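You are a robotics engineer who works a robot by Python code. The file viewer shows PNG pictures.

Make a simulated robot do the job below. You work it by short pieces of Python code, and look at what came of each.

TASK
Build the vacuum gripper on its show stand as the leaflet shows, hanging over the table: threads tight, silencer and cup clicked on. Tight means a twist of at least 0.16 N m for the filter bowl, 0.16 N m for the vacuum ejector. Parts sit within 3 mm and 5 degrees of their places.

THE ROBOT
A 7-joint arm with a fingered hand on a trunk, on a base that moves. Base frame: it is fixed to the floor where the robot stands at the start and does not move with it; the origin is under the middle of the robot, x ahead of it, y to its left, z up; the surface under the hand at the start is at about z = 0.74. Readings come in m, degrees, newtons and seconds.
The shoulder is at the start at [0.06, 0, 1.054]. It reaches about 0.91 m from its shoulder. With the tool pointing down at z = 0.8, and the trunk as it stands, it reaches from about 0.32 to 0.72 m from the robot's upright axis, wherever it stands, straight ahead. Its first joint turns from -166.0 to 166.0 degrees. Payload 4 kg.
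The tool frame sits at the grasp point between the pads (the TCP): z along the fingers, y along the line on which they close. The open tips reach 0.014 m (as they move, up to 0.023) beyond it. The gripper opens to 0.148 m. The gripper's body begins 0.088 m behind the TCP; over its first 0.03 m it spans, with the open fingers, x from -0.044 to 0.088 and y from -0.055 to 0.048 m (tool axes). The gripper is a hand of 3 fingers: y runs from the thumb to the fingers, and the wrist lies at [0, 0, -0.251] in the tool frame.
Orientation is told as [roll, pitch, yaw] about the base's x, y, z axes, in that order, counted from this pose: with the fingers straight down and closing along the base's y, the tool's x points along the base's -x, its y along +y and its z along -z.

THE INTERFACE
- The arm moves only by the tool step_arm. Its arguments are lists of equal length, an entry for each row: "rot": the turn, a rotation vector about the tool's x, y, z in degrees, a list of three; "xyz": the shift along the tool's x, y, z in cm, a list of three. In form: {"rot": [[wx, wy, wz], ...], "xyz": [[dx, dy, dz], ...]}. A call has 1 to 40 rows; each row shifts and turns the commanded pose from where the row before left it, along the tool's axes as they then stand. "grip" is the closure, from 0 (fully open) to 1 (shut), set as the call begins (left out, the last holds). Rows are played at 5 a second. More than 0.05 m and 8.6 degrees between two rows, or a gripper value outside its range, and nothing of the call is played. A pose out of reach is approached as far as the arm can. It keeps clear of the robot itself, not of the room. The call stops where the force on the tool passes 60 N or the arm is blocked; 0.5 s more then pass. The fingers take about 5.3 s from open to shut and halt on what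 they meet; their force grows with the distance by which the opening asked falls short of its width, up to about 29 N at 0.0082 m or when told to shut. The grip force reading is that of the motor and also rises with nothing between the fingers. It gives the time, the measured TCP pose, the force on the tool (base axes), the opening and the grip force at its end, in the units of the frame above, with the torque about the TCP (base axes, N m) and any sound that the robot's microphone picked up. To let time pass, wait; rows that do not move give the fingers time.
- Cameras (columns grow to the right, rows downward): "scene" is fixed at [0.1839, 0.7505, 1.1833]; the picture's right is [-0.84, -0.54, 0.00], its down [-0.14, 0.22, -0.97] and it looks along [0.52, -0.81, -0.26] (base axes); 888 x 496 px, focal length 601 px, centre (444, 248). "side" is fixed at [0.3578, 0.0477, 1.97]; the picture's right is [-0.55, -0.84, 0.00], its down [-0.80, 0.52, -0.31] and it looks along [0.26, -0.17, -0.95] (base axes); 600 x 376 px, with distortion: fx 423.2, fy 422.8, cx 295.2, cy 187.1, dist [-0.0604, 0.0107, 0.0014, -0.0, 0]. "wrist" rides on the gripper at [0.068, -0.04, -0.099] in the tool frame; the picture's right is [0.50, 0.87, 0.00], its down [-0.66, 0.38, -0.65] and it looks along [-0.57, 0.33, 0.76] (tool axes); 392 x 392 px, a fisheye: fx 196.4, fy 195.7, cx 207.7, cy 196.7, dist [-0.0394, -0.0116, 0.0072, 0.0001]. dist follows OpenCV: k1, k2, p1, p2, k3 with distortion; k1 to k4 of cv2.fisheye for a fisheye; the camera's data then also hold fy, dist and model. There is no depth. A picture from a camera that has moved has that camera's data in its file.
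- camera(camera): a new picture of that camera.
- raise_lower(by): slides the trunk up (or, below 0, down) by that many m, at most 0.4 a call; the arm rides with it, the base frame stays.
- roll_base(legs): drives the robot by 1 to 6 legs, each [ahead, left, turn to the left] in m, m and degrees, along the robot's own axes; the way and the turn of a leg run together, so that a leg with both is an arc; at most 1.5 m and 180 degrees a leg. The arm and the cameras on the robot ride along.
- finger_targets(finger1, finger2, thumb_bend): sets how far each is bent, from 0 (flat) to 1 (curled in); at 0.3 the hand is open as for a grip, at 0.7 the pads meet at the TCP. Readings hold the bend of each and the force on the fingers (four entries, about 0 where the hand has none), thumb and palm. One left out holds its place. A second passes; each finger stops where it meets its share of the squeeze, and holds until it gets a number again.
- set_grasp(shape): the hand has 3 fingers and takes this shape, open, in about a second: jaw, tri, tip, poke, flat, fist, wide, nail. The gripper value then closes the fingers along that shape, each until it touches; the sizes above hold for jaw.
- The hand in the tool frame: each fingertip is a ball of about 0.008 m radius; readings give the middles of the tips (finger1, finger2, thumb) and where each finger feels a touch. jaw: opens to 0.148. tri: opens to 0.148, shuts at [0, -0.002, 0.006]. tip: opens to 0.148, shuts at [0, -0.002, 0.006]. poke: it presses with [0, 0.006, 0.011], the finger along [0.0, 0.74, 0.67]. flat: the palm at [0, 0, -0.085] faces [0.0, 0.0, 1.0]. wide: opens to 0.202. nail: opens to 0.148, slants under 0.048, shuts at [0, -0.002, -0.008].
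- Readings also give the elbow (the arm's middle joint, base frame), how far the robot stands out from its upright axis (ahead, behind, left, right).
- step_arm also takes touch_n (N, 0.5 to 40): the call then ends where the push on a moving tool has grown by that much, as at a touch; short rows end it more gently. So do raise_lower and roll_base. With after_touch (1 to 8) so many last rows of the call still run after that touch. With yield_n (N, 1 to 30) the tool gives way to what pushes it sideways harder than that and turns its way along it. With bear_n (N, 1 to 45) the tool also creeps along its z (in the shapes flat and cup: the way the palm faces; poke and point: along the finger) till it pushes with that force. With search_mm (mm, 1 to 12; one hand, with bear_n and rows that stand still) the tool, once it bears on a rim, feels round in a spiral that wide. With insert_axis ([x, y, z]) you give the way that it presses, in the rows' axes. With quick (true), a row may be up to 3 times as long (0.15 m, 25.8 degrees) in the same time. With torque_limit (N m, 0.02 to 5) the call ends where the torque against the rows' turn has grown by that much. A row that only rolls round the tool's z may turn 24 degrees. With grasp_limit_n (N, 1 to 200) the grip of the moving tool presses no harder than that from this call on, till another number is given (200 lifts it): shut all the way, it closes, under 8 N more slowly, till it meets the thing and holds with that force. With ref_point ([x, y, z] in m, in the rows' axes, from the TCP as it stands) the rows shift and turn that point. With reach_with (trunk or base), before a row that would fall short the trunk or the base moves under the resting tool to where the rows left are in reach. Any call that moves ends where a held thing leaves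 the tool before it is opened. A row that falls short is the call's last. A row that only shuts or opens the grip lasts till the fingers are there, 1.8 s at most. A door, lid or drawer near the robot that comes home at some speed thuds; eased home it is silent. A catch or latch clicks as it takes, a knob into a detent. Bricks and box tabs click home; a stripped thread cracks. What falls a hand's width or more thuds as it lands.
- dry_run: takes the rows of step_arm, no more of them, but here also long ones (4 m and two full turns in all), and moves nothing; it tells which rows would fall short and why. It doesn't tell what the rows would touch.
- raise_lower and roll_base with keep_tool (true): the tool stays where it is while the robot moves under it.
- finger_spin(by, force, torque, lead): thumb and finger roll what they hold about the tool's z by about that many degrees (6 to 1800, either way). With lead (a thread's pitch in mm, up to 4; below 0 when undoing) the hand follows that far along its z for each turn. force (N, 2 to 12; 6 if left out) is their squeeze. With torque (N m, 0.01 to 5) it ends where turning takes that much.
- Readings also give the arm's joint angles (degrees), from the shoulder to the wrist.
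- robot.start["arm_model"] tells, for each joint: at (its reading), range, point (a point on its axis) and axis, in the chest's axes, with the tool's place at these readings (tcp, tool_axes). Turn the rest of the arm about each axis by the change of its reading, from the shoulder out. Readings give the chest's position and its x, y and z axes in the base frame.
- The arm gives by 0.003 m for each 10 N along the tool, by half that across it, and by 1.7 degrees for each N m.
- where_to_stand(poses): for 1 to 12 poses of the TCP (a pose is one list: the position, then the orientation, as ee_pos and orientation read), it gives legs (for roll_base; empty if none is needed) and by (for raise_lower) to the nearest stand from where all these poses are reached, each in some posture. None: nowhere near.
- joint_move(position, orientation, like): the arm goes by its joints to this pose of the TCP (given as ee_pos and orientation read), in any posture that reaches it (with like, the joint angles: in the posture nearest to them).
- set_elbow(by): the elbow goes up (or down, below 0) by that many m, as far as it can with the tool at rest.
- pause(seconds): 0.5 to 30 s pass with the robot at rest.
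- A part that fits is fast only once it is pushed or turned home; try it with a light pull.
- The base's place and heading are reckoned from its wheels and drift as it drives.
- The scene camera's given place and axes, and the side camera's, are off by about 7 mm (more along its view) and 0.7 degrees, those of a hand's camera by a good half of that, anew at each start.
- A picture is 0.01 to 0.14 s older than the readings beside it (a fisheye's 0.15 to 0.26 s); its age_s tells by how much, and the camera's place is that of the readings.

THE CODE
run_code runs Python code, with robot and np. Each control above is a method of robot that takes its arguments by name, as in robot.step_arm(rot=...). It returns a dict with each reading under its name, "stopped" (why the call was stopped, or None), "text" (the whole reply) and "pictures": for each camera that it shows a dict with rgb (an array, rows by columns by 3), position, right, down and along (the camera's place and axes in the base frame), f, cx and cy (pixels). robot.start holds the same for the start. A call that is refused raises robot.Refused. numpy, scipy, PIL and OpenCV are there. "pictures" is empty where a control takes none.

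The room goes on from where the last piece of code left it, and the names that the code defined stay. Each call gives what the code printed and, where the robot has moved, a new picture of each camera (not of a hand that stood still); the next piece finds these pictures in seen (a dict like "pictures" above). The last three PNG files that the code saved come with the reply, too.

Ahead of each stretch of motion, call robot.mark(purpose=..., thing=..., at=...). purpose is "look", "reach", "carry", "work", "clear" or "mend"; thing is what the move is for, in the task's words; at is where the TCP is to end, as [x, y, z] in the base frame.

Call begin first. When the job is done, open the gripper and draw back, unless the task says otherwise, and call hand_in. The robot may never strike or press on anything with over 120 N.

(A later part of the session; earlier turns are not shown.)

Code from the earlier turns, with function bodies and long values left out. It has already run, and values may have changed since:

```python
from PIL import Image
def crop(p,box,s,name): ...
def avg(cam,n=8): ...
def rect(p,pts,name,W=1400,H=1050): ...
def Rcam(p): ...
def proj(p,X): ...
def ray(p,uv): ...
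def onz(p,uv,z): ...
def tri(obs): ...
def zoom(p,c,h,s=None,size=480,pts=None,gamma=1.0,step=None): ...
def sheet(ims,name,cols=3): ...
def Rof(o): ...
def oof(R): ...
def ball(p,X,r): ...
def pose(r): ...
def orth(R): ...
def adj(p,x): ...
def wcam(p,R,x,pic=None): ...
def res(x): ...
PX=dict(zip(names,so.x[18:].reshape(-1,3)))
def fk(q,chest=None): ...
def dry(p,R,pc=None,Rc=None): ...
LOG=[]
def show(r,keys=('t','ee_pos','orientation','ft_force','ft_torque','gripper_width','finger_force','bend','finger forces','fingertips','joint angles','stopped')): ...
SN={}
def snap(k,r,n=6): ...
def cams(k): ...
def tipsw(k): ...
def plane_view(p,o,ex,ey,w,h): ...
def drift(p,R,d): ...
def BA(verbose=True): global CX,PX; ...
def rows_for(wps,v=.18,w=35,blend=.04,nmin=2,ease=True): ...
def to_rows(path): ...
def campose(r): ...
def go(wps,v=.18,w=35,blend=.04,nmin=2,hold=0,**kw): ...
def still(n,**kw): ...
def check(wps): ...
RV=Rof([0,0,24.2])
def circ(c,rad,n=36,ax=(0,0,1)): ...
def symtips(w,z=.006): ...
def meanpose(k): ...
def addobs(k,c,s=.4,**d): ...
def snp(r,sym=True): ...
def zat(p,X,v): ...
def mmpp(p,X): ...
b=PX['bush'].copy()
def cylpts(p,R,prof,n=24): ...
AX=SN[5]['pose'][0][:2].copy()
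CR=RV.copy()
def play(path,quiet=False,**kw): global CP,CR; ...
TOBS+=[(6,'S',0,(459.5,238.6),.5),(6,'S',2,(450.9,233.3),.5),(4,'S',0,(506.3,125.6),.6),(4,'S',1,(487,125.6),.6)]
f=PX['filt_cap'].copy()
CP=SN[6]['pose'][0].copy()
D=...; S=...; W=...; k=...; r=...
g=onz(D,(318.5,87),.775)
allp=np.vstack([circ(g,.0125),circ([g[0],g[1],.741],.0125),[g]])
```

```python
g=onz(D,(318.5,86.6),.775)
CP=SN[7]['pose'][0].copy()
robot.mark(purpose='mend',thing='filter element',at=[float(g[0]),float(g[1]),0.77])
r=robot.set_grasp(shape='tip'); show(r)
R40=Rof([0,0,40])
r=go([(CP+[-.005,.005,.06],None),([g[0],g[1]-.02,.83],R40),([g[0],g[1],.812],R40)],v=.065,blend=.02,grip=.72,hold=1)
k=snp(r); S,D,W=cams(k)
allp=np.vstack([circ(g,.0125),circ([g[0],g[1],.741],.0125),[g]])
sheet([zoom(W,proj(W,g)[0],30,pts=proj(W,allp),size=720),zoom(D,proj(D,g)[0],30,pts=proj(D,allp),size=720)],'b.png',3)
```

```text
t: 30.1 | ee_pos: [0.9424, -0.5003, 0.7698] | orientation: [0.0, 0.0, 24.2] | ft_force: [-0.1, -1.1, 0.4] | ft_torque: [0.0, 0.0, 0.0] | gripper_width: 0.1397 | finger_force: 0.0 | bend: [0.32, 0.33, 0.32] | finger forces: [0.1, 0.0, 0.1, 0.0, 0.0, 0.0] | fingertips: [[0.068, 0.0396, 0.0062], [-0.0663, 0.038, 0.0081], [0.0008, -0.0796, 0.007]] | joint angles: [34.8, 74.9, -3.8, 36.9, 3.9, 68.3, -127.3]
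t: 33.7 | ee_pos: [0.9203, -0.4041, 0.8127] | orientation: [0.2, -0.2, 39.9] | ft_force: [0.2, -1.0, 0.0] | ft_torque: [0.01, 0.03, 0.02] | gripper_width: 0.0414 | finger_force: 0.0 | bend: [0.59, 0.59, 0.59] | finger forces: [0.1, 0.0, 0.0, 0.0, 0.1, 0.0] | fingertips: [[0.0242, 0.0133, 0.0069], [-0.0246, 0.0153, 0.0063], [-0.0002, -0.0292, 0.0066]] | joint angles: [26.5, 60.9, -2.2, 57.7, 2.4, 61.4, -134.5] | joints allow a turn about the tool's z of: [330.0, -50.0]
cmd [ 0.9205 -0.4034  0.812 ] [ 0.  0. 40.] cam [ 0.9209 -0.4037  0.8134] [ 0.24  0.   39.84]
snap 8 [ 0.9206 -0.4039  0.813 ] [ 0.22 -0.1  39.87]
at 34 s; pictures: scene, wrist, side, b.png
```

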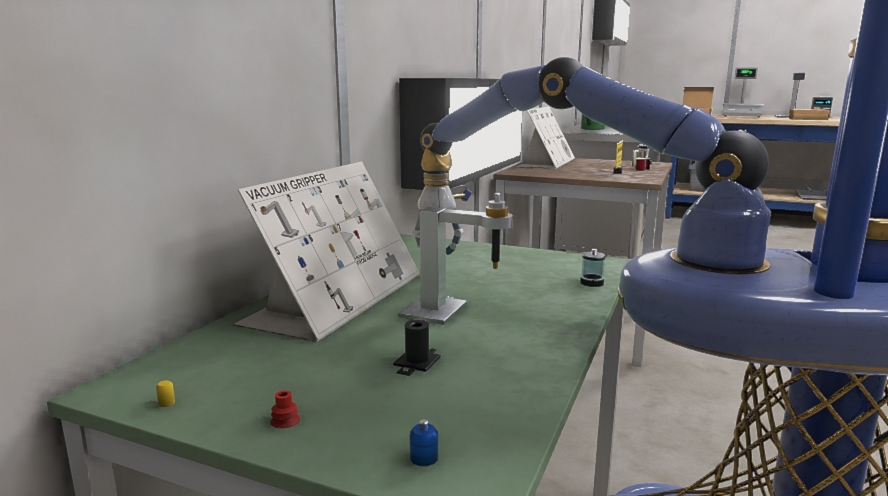

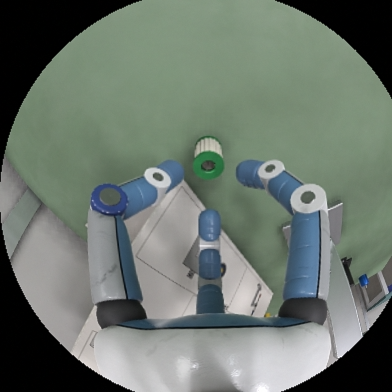

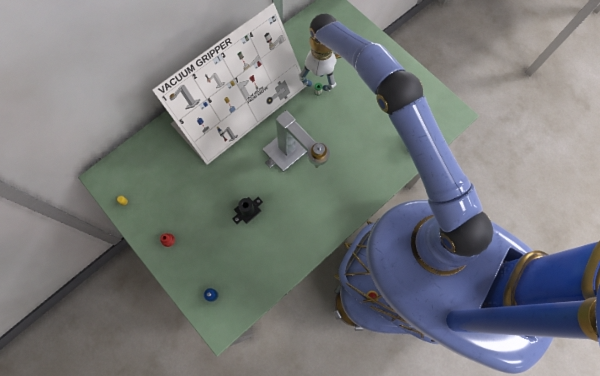

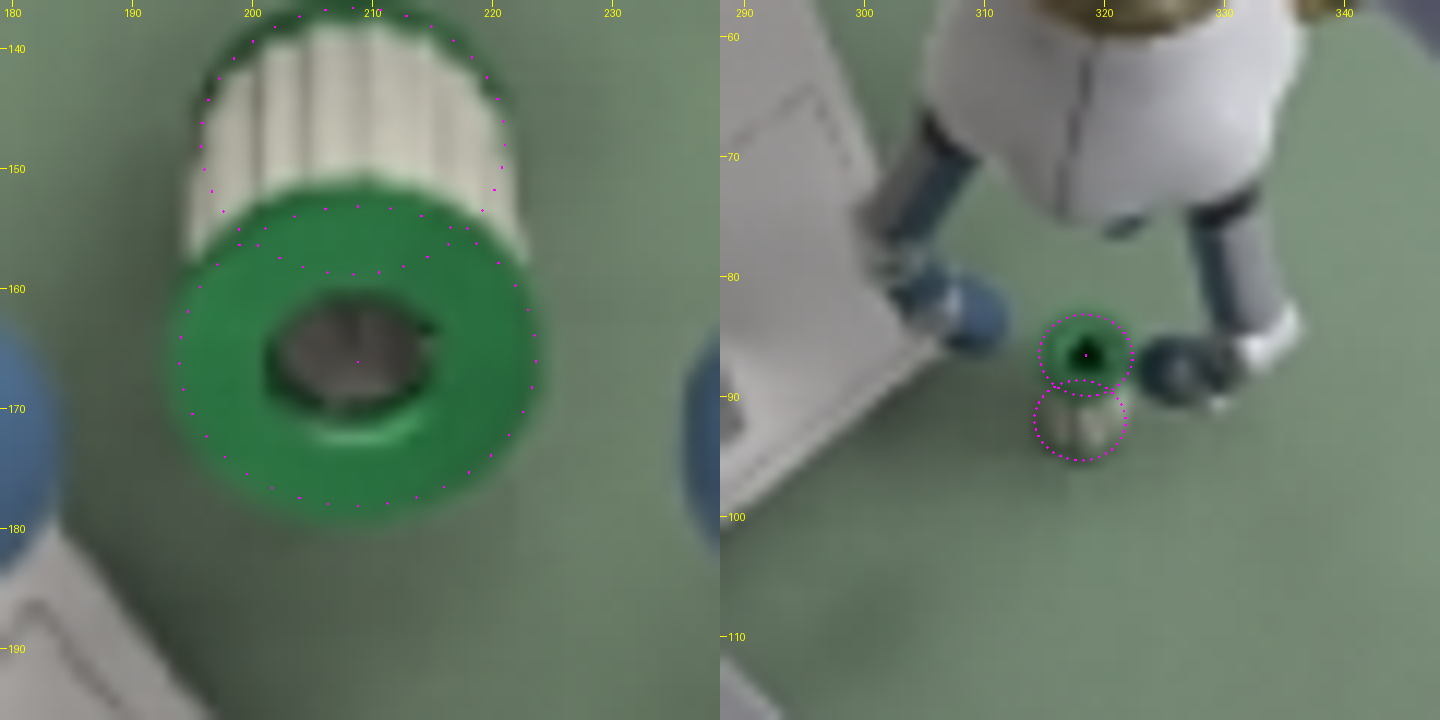

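```python
g=onz(W,(208.6,165.8),.775); print(g)
CP=SN[8]['pose'][0].copy()
def G(w): return 1-w/.148
r=go([([g[0],g[1],.80],R40),([g[0],g[1],.769],R40)],grip=G(.034),v=.06,blend=.01,hold=1)
wa=avg('wrist',2)
r=still(1,grip=G(.023),grasp_limit_n=5)
k=snp(r); S,D,W=cams(k)
sheet([zoom(wa,proj(W,g)[0]-[0,10],45,pts=proj(W,allp),size=720),zoom(W,proj(W,g)[0]-[0,10],45,pts=proj(W,allp),size=720)],'b.png',3)
```

```text
[ 0.92058738 -0.40382588  0.775     ]
t: 35.2 | ee_pos: [0.9213, -0.403, 0.7664] | orientation: [0.2, -0.2, 39.9] | ft_force: [0.4, -0.2, -0.3] | ft_torque: [0.03, -0.03, -0.02] | gripper_width: 0.0339 | finger_force: 0.1 | bend: [0.61, 0.61, 0.61] | finger forces: [0.1, 0.0, 0.0, 0.1, 0.0, 0.0] | fingertips: [[0.0213, 0.0121, 0.0058], [-0.0213, 0.0122, 0.0059], [-0.0002, -0.0246, 0.0057]] | joint angles: [26.6, 65.5, -1.8, 56.8, 2.1, 57.7, -134.3] | joints allow a turn about the tool's z of: [330.0, -50.0]
cmd [ 0.9206 -0.4038  0.769 ] [ 0.  0. 40.] cam [ 0.9209 -0.4036  0.7684] [ 0.17 -0.05 39.81]
t: 36.1 | ee_pos: [0.9212, -0.4029, 0.7665] | orientation: [0.2, -0.2, 39.9] | ft_force: [-0.5, -0.1, -0.6] | mean force: [0.05, -0.07, -0.01] | ft_torque: [-0.03, 0.02, 0.02] | gripper_width: 0.0257 | finger_force: 5.0 | bend: [0.65, 0.64, 0.63] | finger forces: [2.2, 2.1, 0.1, 0.0, 2.0, 0.0] | fingertips: [[0.0157, 0.0092, 0.0048], [-0.0153, 0.01, 0.005], [0.0, -0.019, 0.005]] | touch: [[0.0106, 0.0053, 0.0046], [-0.011, 0.0079, 0.0054], [-0.0017, -0.0122, 0.0054]] | joint angles: [26.6, 65.5, -1.8, 56.9, 2.2, 57.7, -134.3] | joints allow a turn about the tool's z of: [330.0, -50.0]
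cmd [ 0.9206 -0.4038  0.769 ] [ 0.  0. 40.] cam [ 0.9208 -0.4036  0.7685] [ 0.16 -0.07 39.8 ]
snap 9 [ 0.921  -0.4032  0.7675] [ 0.18 -0.13 39.85]
at 36 s; pictures: scene, wrist, side, b.png
```

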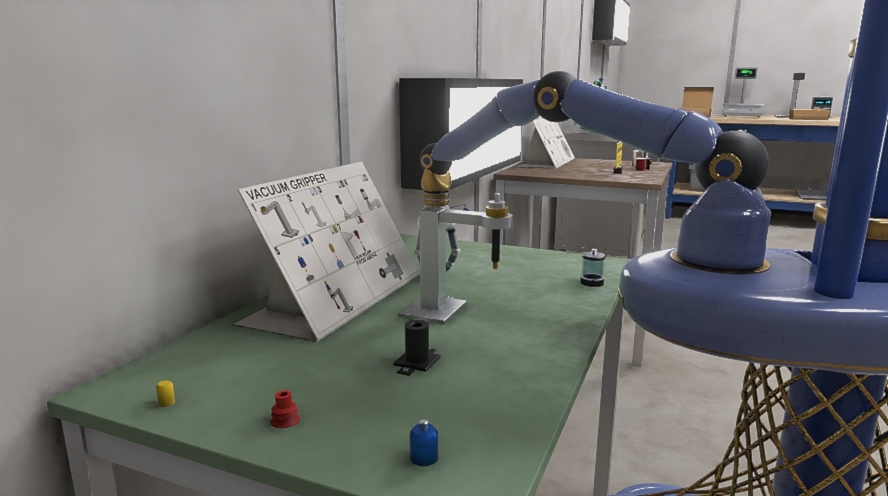

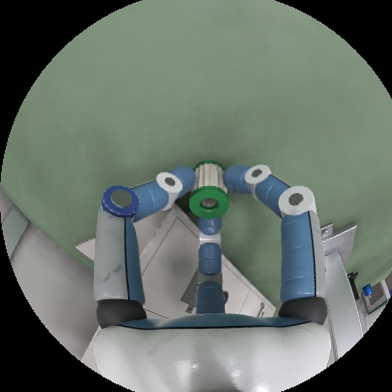

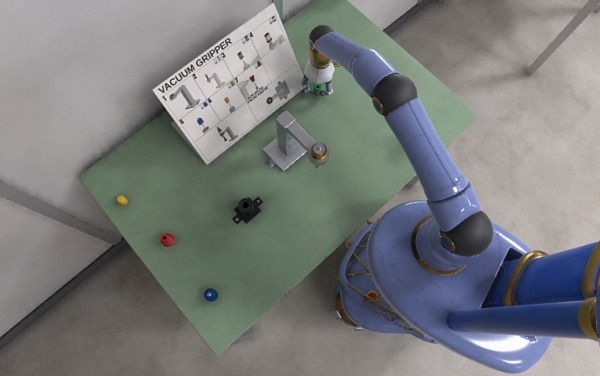

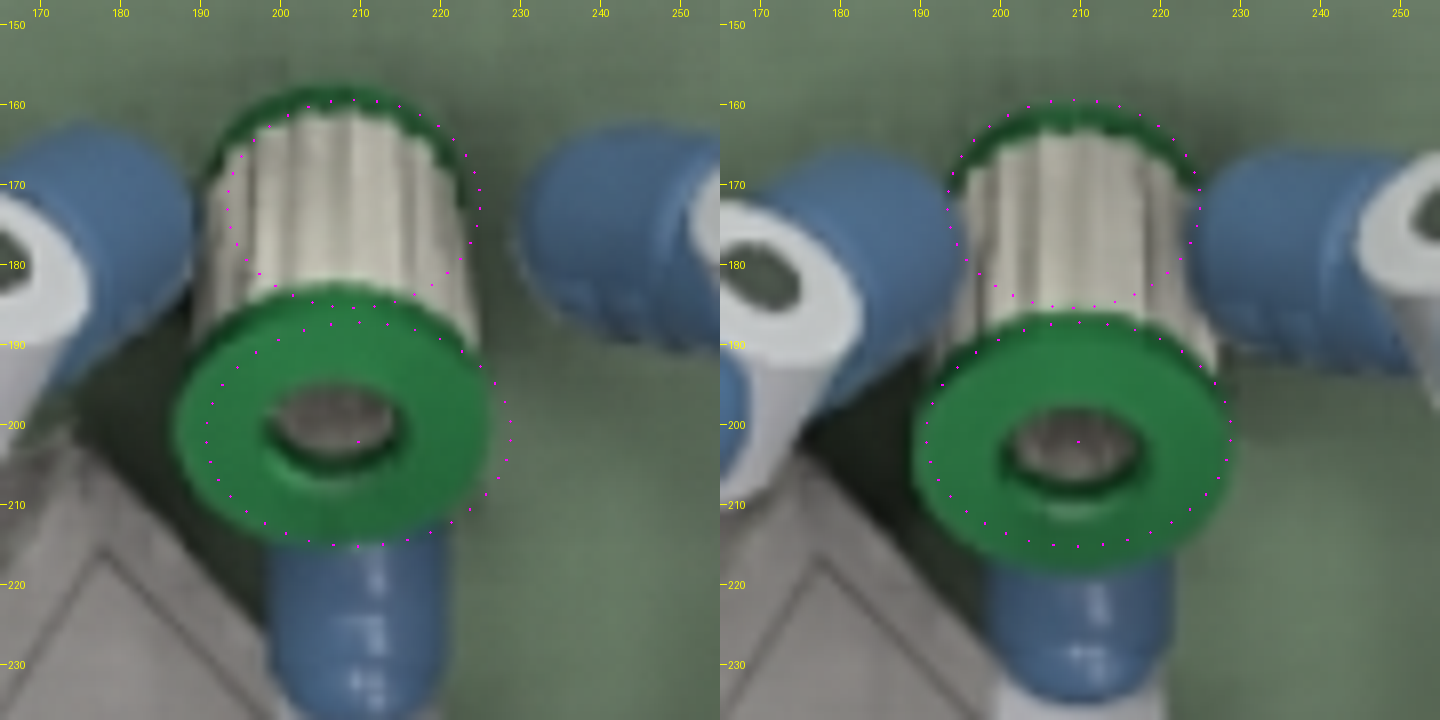

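```python
CP=SN[9]['pose'][0].copy(); AX=np.array([.6763,-.2275])
robot.mark(purpose='carry',thing='filter element',at=[float(AX[0]),float(AX[1]),1.003])
r=go([([g[0]-.005,g[1],.85],R40),([.80,-.35,1.05],Rof([0,0,30])),([AX[0],AX[1],1.05],RV),([AX[0],AX[1],1.028],RV)],v=.14,blend=.025,hold=1)
k=snp(r); S,D,W=cams(k); p,R=SN[k]['pose']
def axp(z): return np.array([AX[0],AX[1],z])
allp=np.vstack([circ(axp(.9655),.0205),circ(axp(.9765),.0148),circ(axp(.992),.0045,12),cylpts(p,R,[(-.0075,.013),(.0265,.013)])])
sheet([zoom(S,proj(S,axp(1.0))[0],25,pts=proj(S,allp),size=720),zoom(W,(208,175),50,pts=proj(W,allp),size=720)],'b.png',3)
```

```text
t: 40.9 | ee_pos: [0.6768, -0.2294, 1.0306] | orientation: [-0.1, -0.1, 24.2] | ft_force: [0.2, 0.6, -0.2] | ft_torque: [0.03, -0.03, -0.01] | gripper_width: 0.0249 | finger_force: 5.6 | bend: [0.64, 0.65, 0.63] | finger forces: [2.8, 3.3, 0.0, 0.1, 3.5, 0.1] | fingertips: [[0.0176, 0.0083, 0.0055], [-0.0144, 0.0081, 0.0046], [0.0, -0.019, 0.005]] | touch: [[0.0118, 0.0035, 0.0057], [-0.0102, 0.0072, 0.0048], [-0.0009, -0.0133, 0.0047]] | joint angles: [4.6, 8.1, 1.4, 106.4, -0.3, 65.4, -93.2] | joints allow a turn about the tool's z of: [270.0, -80.0]
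cmd [ 0.6763 -0.2275  1.028 ] [ 0.   0.  24.2] cam [ 0.6755 -0.2289  1.0307] [-0.12 -0.13 24.21]
snap 10 [ 0.6762 -0.2292  1.0306] [-0.11 -0.11 24.21]
at 41 s; pictures: scene, wrist, side, b.png
```

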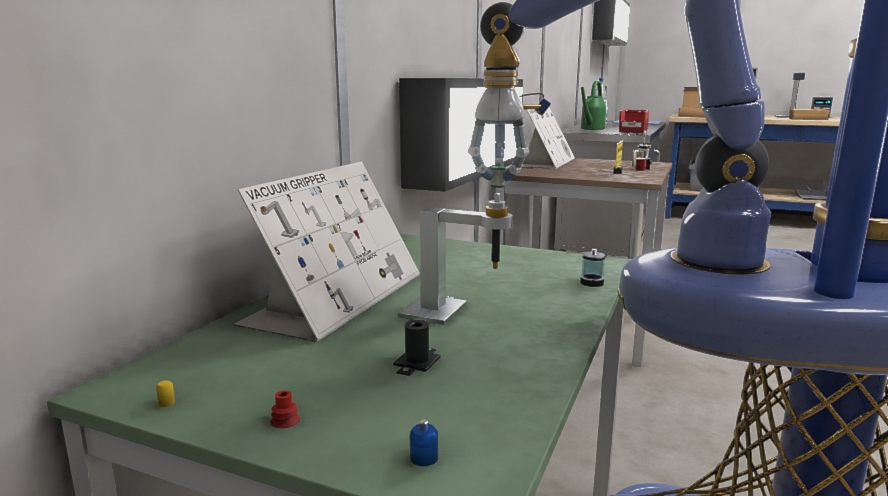

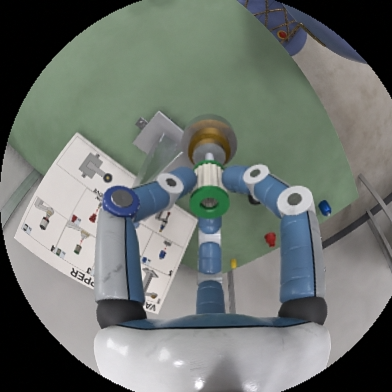

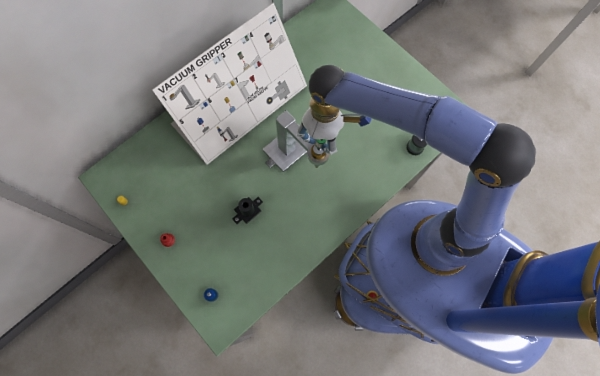

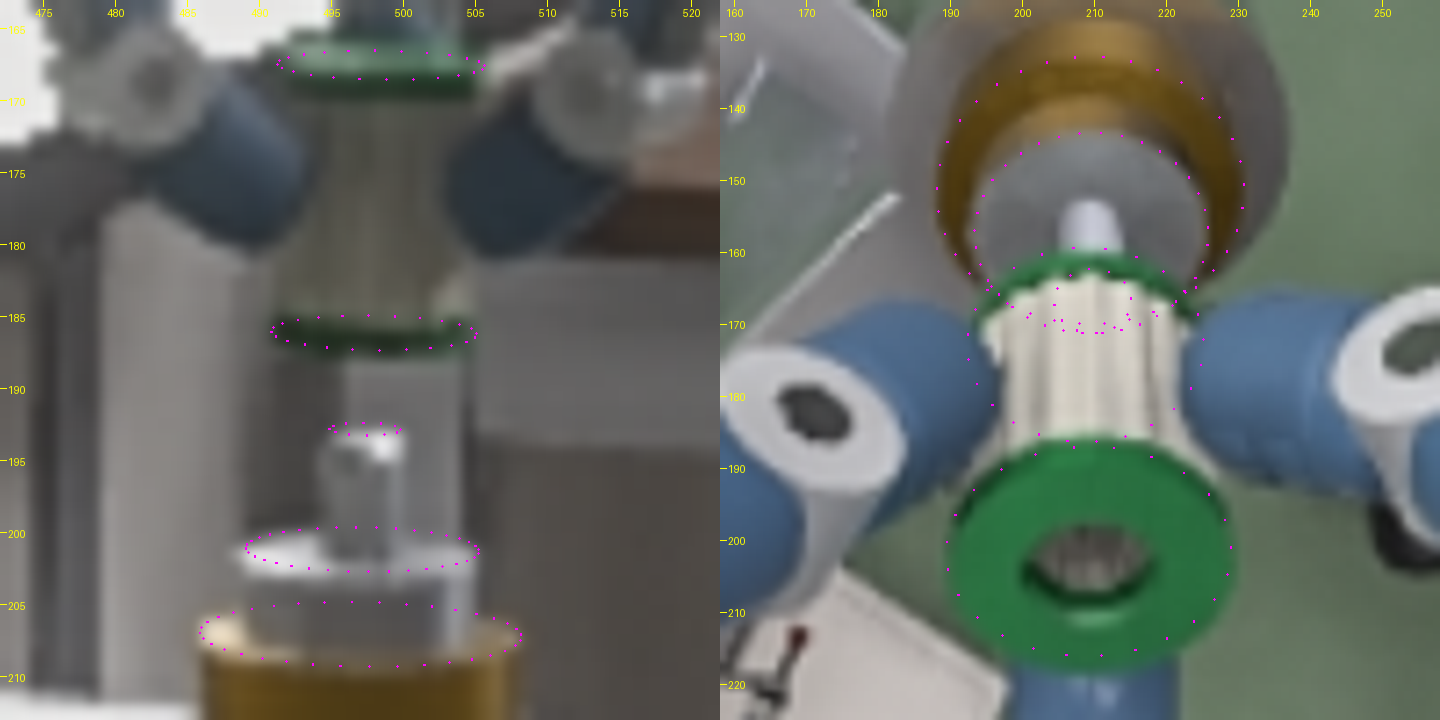

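```python
CP=SN[10]['pose'][0].copy(); AX=np.array([.6767,-.2277])
r=go([(axp(1.022),RV),(axp(1.001),RV)],v=.018,blend=.003,touch_n=3,hold=1)
k=snp(r); S,D,W=cams(k); p,R=SN[k]['pose']
allp=np.vstack([circ(axp(.9655),.0205),circ(axp(.9765),.0148),cylpts(p,R,[(-.0075,.013),(.0265,.013)])])
sheet([zoom(S,proj(S,axp(1.0))[0],25,pts=proj(S,allp),size=720),zoom(W,(208,175),50,pts=proj(W,allp),size=720)],'b.png',3)
```

```text
t: 43.7 | ee_pos: [0.677, -0.2294, 1.0006] | orientation: [-0.2, -0.1, 24.3] | ft_force: [0.1, 0.3, 0.8] | ft_torque: [0.0, 0.02, -0.03] | gripper_width: 0.0249 | finger_force: 4.9 | bend: [0.65, 0.65, 0.63] | finger forces: [3.9, 3.8, 0.0, 0.0, 3.9, 0.0] | fingertips: [[0.016, 0.0092, 0.0053], [-0.016, 0.0095, 0.0054], [0.0, -0.019, 0.005]] | touch: [[0.0112, 0.0046, 0.0047], [-0.0092, 0.0072, 0.0056], [-0.0007, -0.0124, 0.0053]] | joint angles: [4.6, 10.0, 1.5, 109.3, -0.4, 60.6, -93.0] | joints allow a turn about the tool's z of: [270.0, -80.0] | stopped in row 12: the force on the tool changed by as much as was asked; the commanded pose now lies on the row's line, as far along as the tool got
cmd [ 0.6773 -0.2285  1.0014] [ 0.   0.  24.2] cam [ 0.6776 -0.2277  1.0021] [-0.07  0.03 24.21]
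snap 11 [ 0.6773 -0.2285  1.0014] [-0.13 -0.04 24.25]
at 44 s; pictures: scene, wrist, side, b.png
```

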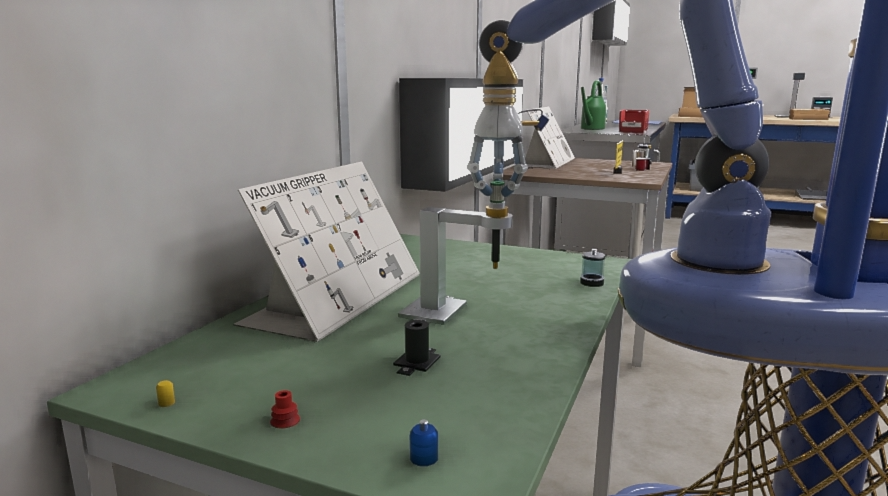

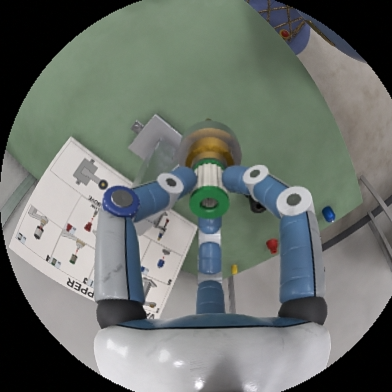

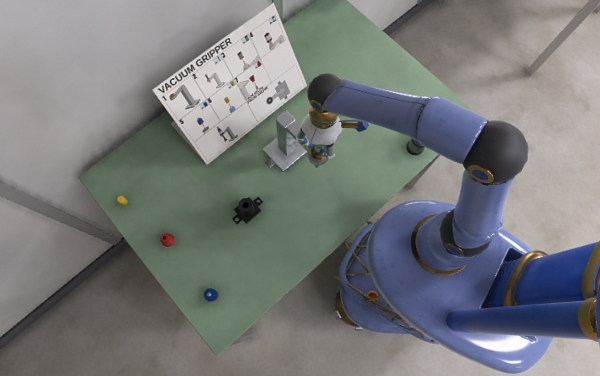

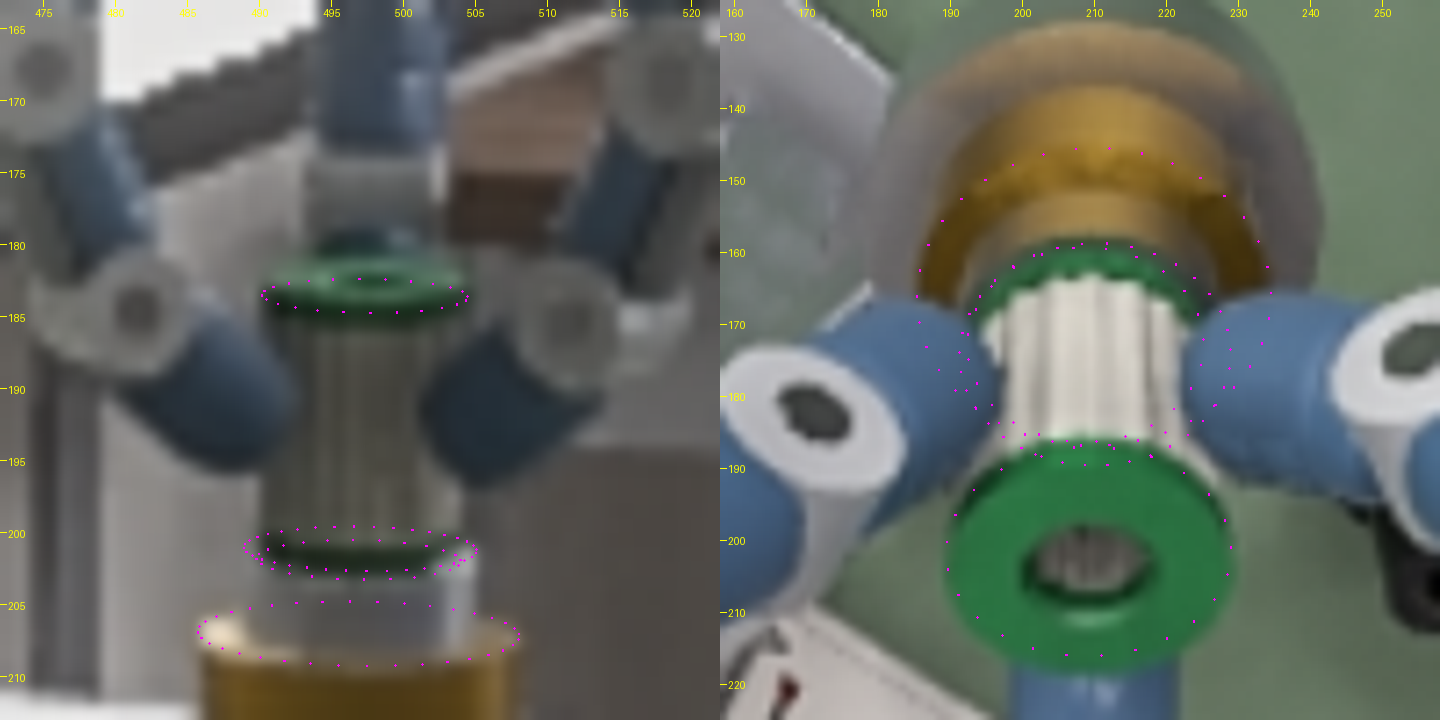

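```python
robot.mark(purpose='clear',thing='filter element',at=[float(AX[0]),float(AX[1]),1.05])
r=still(1,grip=G(.042),quiet=True)
bw=PX['bowl_lid'].copy()
robot.mark(purpose='reach',thing='filter bowl',at=[float(bw[0]),float(bw[1]),0.795])
r=go([(axp(1.065),RV),([.62,-.42,1.03],RV),([bw[0],bw[1],.92],RV),([bw[0],bw[1],.855],RV)],v=.16,blend=.03,grip=G(.072),hold=1)
k=snp(r); S,D,W=cams(k)
allp=np.vstack([circ(bw,.026),circ([bw[0],bw[1],.742],.027),[bw],circ(bw+[0,0,.014],.005,12)])
sheet([zoom(S,proj(S,bw)[0],35,pts=np.vstack([proj(S,allp)]+[ball(S,t,.008) for t in tipsw(k)]),size=720),zoom(W,proj(W,bw)[0],45,pts=proj(W,allp),size=720),zoom(S,proj(S,axp(.99))[0],25,size=720)],'b.png',2)
```

```text
t: 49.1 | ee_pos: [0.5882, -0.5446, 0.8534] | orientation: [-0.1, -0.1, 24.3] | ft_force: [0.0, 0.1, 0.6] | ft_torque: [0.01, 0.01, 0.0] | gripper_width: 0.0705 | finger_force: 0.0 | bend: [0.51, 0.51, 0.51] | finger forces: [0.1, 0.0, 0.1, 0.1, 0.0, 0.1] | fingertips: [[0.038, 0.0214, 0.0056], [-0.0367, 0.0223, 0.0055], [0.0003, -0.0431, 0.0064]] | joint angles: [36.5, 18.3, -22.1, 132.1, 13.1, 31.5, -158.9] | joints allow a turn about the tool's z of: [360.0, -90.0]
cmd [ 0.5879 -0.5451  0.855 ] [ 0.   0.  24.2] cam [ 0.5871 -0.5462  0.8555] [-0.   -0.03 24.29]
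snap 12 [ 0.5876 -0.5454  0.8545] [-0.05 -0.06 24.29]
at 49 s; pictures: scene, wrist, side, b.png
```

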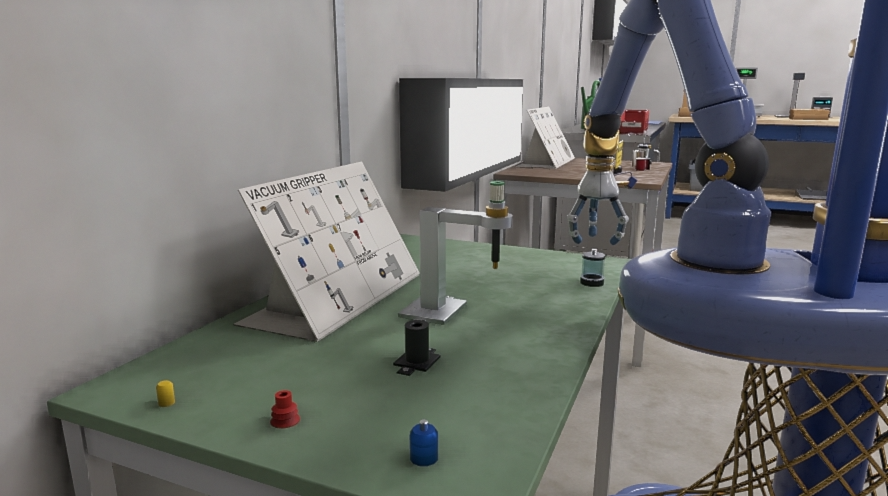

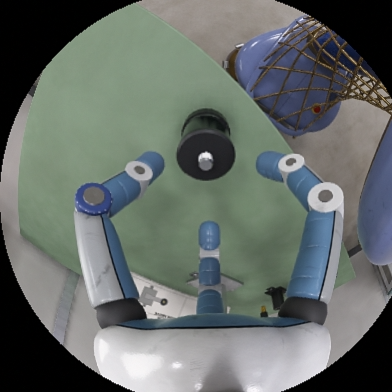

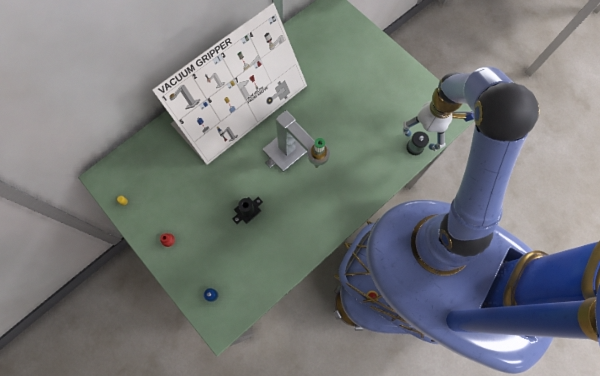

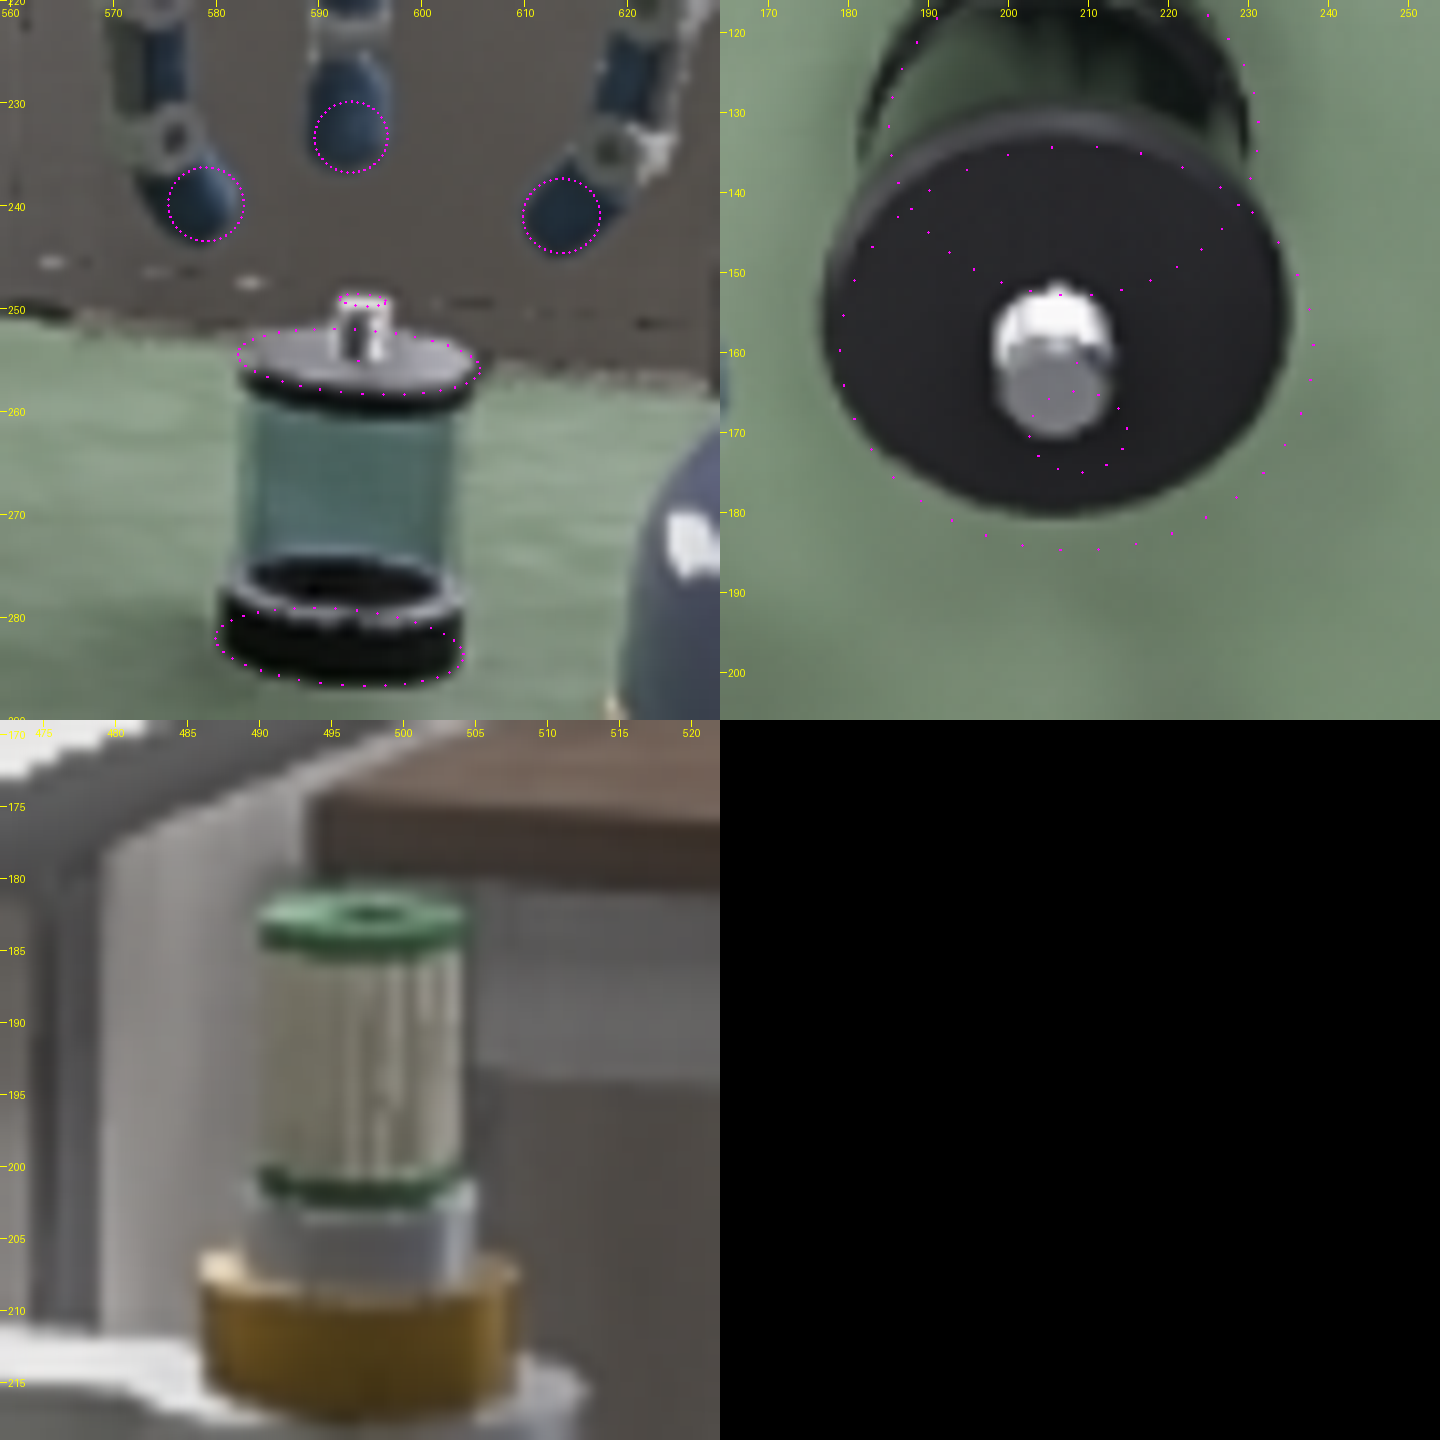

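```python
addobs(12,'W',bowl_lid=(205.8,157.5),bowl_stub=(205.6,165.2))
TOBS+=[(12,'S',0,(613.6,241.0),.6),(12,'S',1,(578.6,239.9),.6),(12,'S',2,(593,233.4),.6)]
BA(); bw=PX['bowl_lid'].copy(); CP=SN[12]['pose'][0].copy(); print(CP)
r=go([([bw[0],bw[1],.835],RV),([bw[0],bw[1],.793],RV)],grip=G(.064),v=.07,blend=.01)
r=still(1,grip=G(.042),grasp_limit_n=12)
k=snp(r); S,D,W=cams(k); p,R=SN[k]['pose']
allp=np.vstack([circ(bw,.026),circ([bw[0],bw[1],.742],.027),[bw],circ(bw+[0,0,.014],.005,12)])
sheet([zoom(S,proj(S,bw)[0],35,pts=proj(S,allp),size=720),zoom(W,proj(W,bw)[0]-[0,20],60,pts=proj(W,allp),size=720)],'b.png',2)
```

```text
[[ 0.0019 -0.0016  0.0053  0.008   0.0037 -0.0181]
 [ 0.0009  0.0038  0.0025  0.0054  0.0033 -0.0048]
 [ 0.0071 -0.0049 -0.0038 -0.0039  0.0016  0.0009]] drift [ 0.0018 -0.0001 -0.0073] rms 0.58
bowl_base [ 0.5897 -0.552   0.7402] [1.7 3.3 2.4]
bowl_lid [ 0.5884 -0.5481  0.8064] [0.7 0.9 1. ]
bowl_stub [ 0.5883 -0.5485  0.8202] [0.7 0.9 1. ]
bush [ 0.6767 -0.2276  0.9655] [0.6 0.7 0.8]
cup_top [0.7558 0.2425 0.7816] [1.1 1.1 1.2]
ej_stub [0.5469 0.2135 0.7917] [0.9 1.1 1.1]
filt_cap [ 0.9429 -0.5018  0.7748] [0.8 0.8 1. ]
head [ 0.7032 -0.0011  0.8759] [0.6 0.7 0.8]
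sil_top [0.9351 0.2994 0.773 ] [1.5 1.2 1.4]
stem_stub [ 0.7029 -0.0012  0.8921] [0.7 0.8 1. ]
[ 0.58767797 -0.54478194  0.85456559]
t: 50.8 | ee_pos: [0.5909, -0.5472, 0.7941] | orientation: [-0.2, -0.1, 24.3] | ft_force: [-0.8, -0.7, 0.5] | ft_torque: [0.0, 0.01, 0.03] | gripper_width: 0.0635 | finger_force: 0.1 | bend: [0.52, 0.53, 0.53] | finger forces: [0.1, 0.1, 0.0, 0.1, 0.0, 0.0] | fingertips: [[0.0346, 0.0197, 0.0062], [-0.034, 0.0199, 0.0066], [0.0005, -0.0395, 0.0064]] | joint angles: [48.4, 27.8, -9.2, 132.4, 12.3, 20.5, -158.1] | joints allow a turn about the tool's z of: [360.0, -90.0]
cmd [ 0.5884 -0.5481  0.793 ] [ 0.   0.  24.2] cam [ 0.5897 -0.5482  0.7943] [-0.16 -0.   24.21]
t: 51.9 | ee_pos: [0.5909, -0.5472, 0.7939] | orientation: [-0.2, -0.1, 24.3] | ft_force: [0.0, 0.0, 0.8] | mean force: [-0.06, 0.1, 0.13] | ft_torque: [0.0, 0.0, 0.0] | gripper_width: 0.0476 | finger_force: 12.1 | bend: [0.58, 0.59, 0.57] | finger forces: [9.1, 8.3, 0.0, 0.0, 9.3, 0.0] | fingertips: [[0.0262, 0.0165, 0.0044], [-0.0249, 0.0142, 0.0047], [0.0002, -0.0311, 0.0052]] | touch: [[0.0203, 0.0134, 0.0051], [-0.0212, 0.011, 0.005], [-0.0002, -0.0253, 0.0053]] | joint angles: [48.4, 27.8, -9.2, 132.4, 12.4, 20.4, -158.2] | joints allow a turn about the tool's z of: [360.0, -90.0]
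cmd [ 0.5884 -0.5481  0.793 ] [ 0.   0.  24.2] cam [ 0.5898 -0.5482  0.7941] [-0.16 -0.02 24.22]
snap 13 [ 0.5903 -0.5477  0.794 ] [-0.18 -0.06 24.26]
at 52 s; pictures: scene, wrist, side, b.png
```

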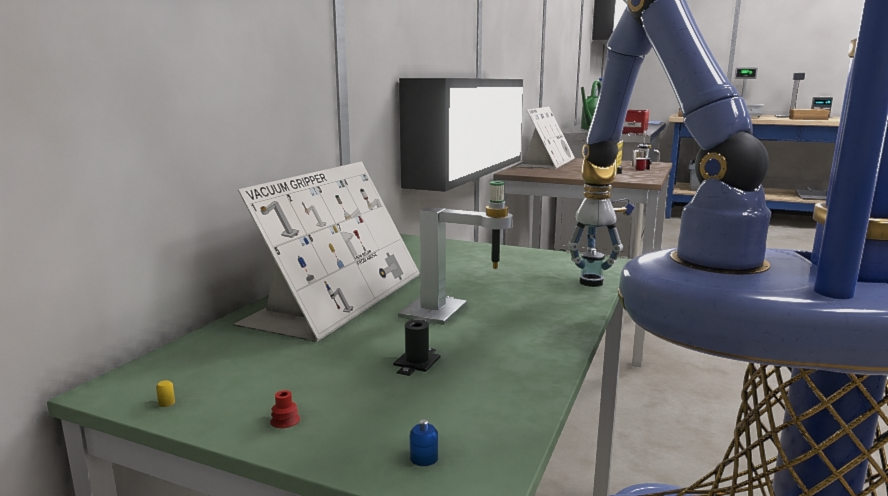

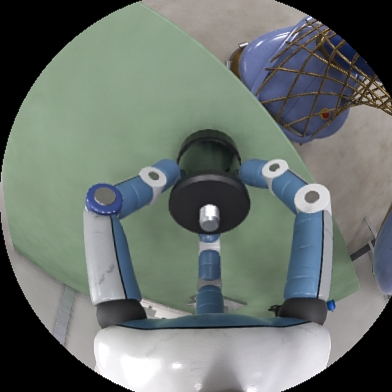

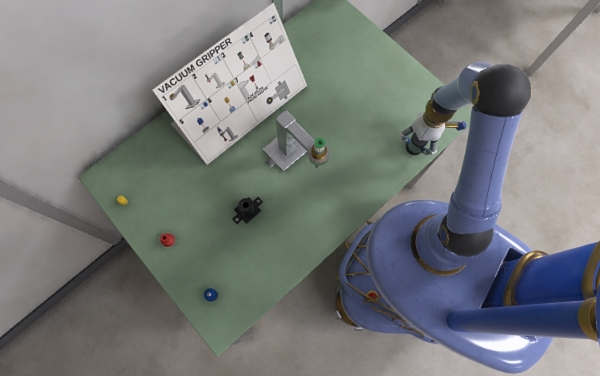

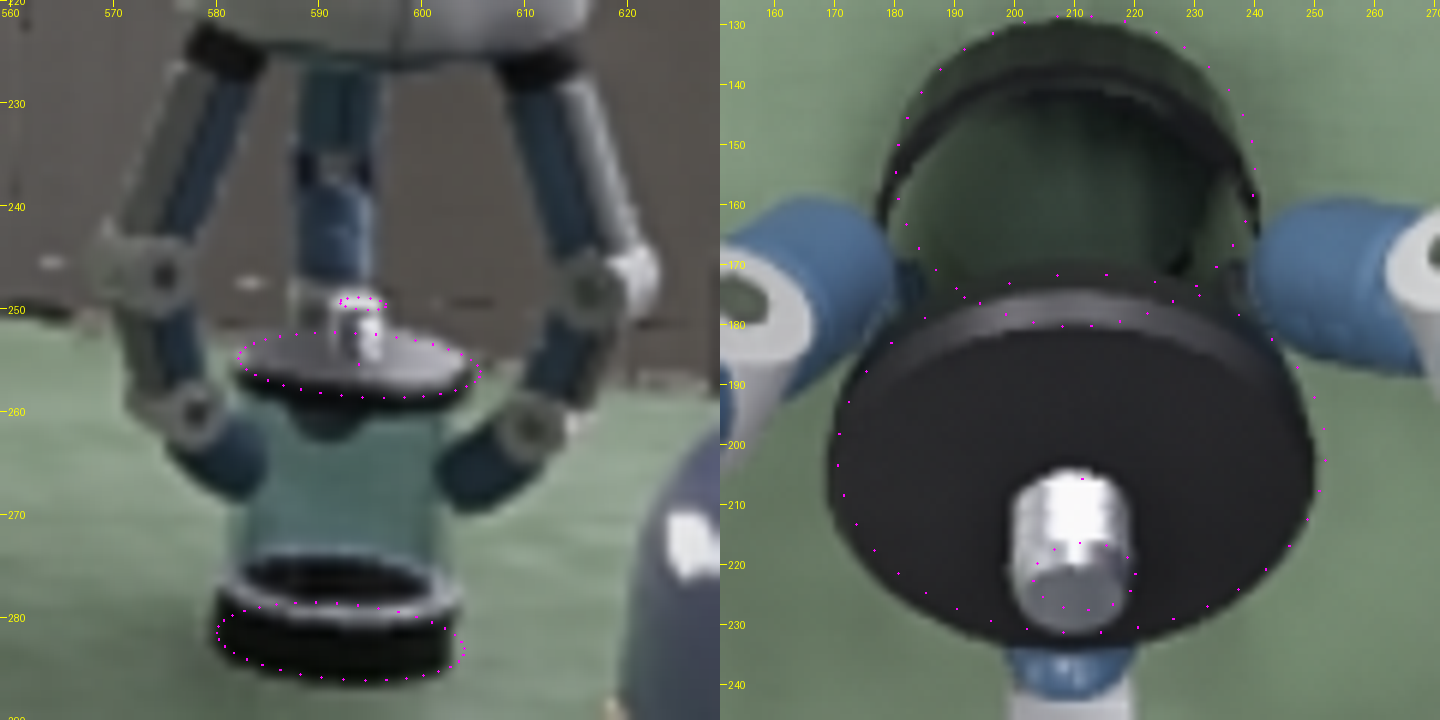

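```python
CP=SN[13]['pose'][0].copy(); R84=Rof([0,0,84])
robot.mark(purpose='carry',thing='filter bowl',at=[float(AX[0]),float(AX[1]),1.015])
r=go([([CP[0],CP[1]+.01,.92],Rof([0,0,35])),([.64,-.38,1.10],Rof([0,0,65])),(axp(1.105),R84),(axp(1.078),R84)],v=.15,blend=.025,hold=1)
k=snp(r); S,D,W=cams(k); p,R=SN[k]['pose']
BOWL=[(-.0135,.026),(.053,.0265),(.038,.0265),(-.028,.0055)]
allp=np.vstack([circ(axp(.9655),.0205),circ(axp(1.011),.013),cylpts(p,R,BOWL)])
sheet([zoom(S,proj(S,axp(1.04))[0],45,pts=proj(S,allp),size=720),zoom(W,(208,170),75,pts=proj(W,allp),size=720)],'b.png',3)
```

```text
t: 56.7 | ee_pos: [0.6764, -0.2276, 1.0769] | orientation: [0.0, 0.1, 84.2] | ft_force: [0.0, 0.5, -0.2] | ft_torque: [-0.01, -0.01, 0.0] | gripper_width: 0.0478 | finger_force: 11.4 | bend: [0.58, 0.59, 0.57] | finger forces: [9.4, 8.2, 0.0, 0.0, 10.1, 0.0] | fingertips: [[0.0261, 0.0155, 0.0049], [-0.0249, 0.0142, 0.0047], [0.0002, -0.0311, 0.0052]] | touch: [[0.0202, 0.0132, 0.0047], [-0.02, 0.0108, 0.005], [0.0012, -0.0252, 0.0056]] | joint angles: [18.9, 6.6, 17.2, 100.3, -2.2, 73.4, -151.2] | joints allow a turn about the tool's z of: [320.0, -20.0]
cmd [ 0.6767 -0.2277  1.078 ] [ 0.  0. 84.] cam [ 0.6757 -0.2297  1.0779] [-0.11  0.2  84.17]
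snap 14 [ 0.676  -0.2286  1.0774] [-0.05  0.15 84.19]
at 57 s; pictures: scene, wrist, side, b.png
```

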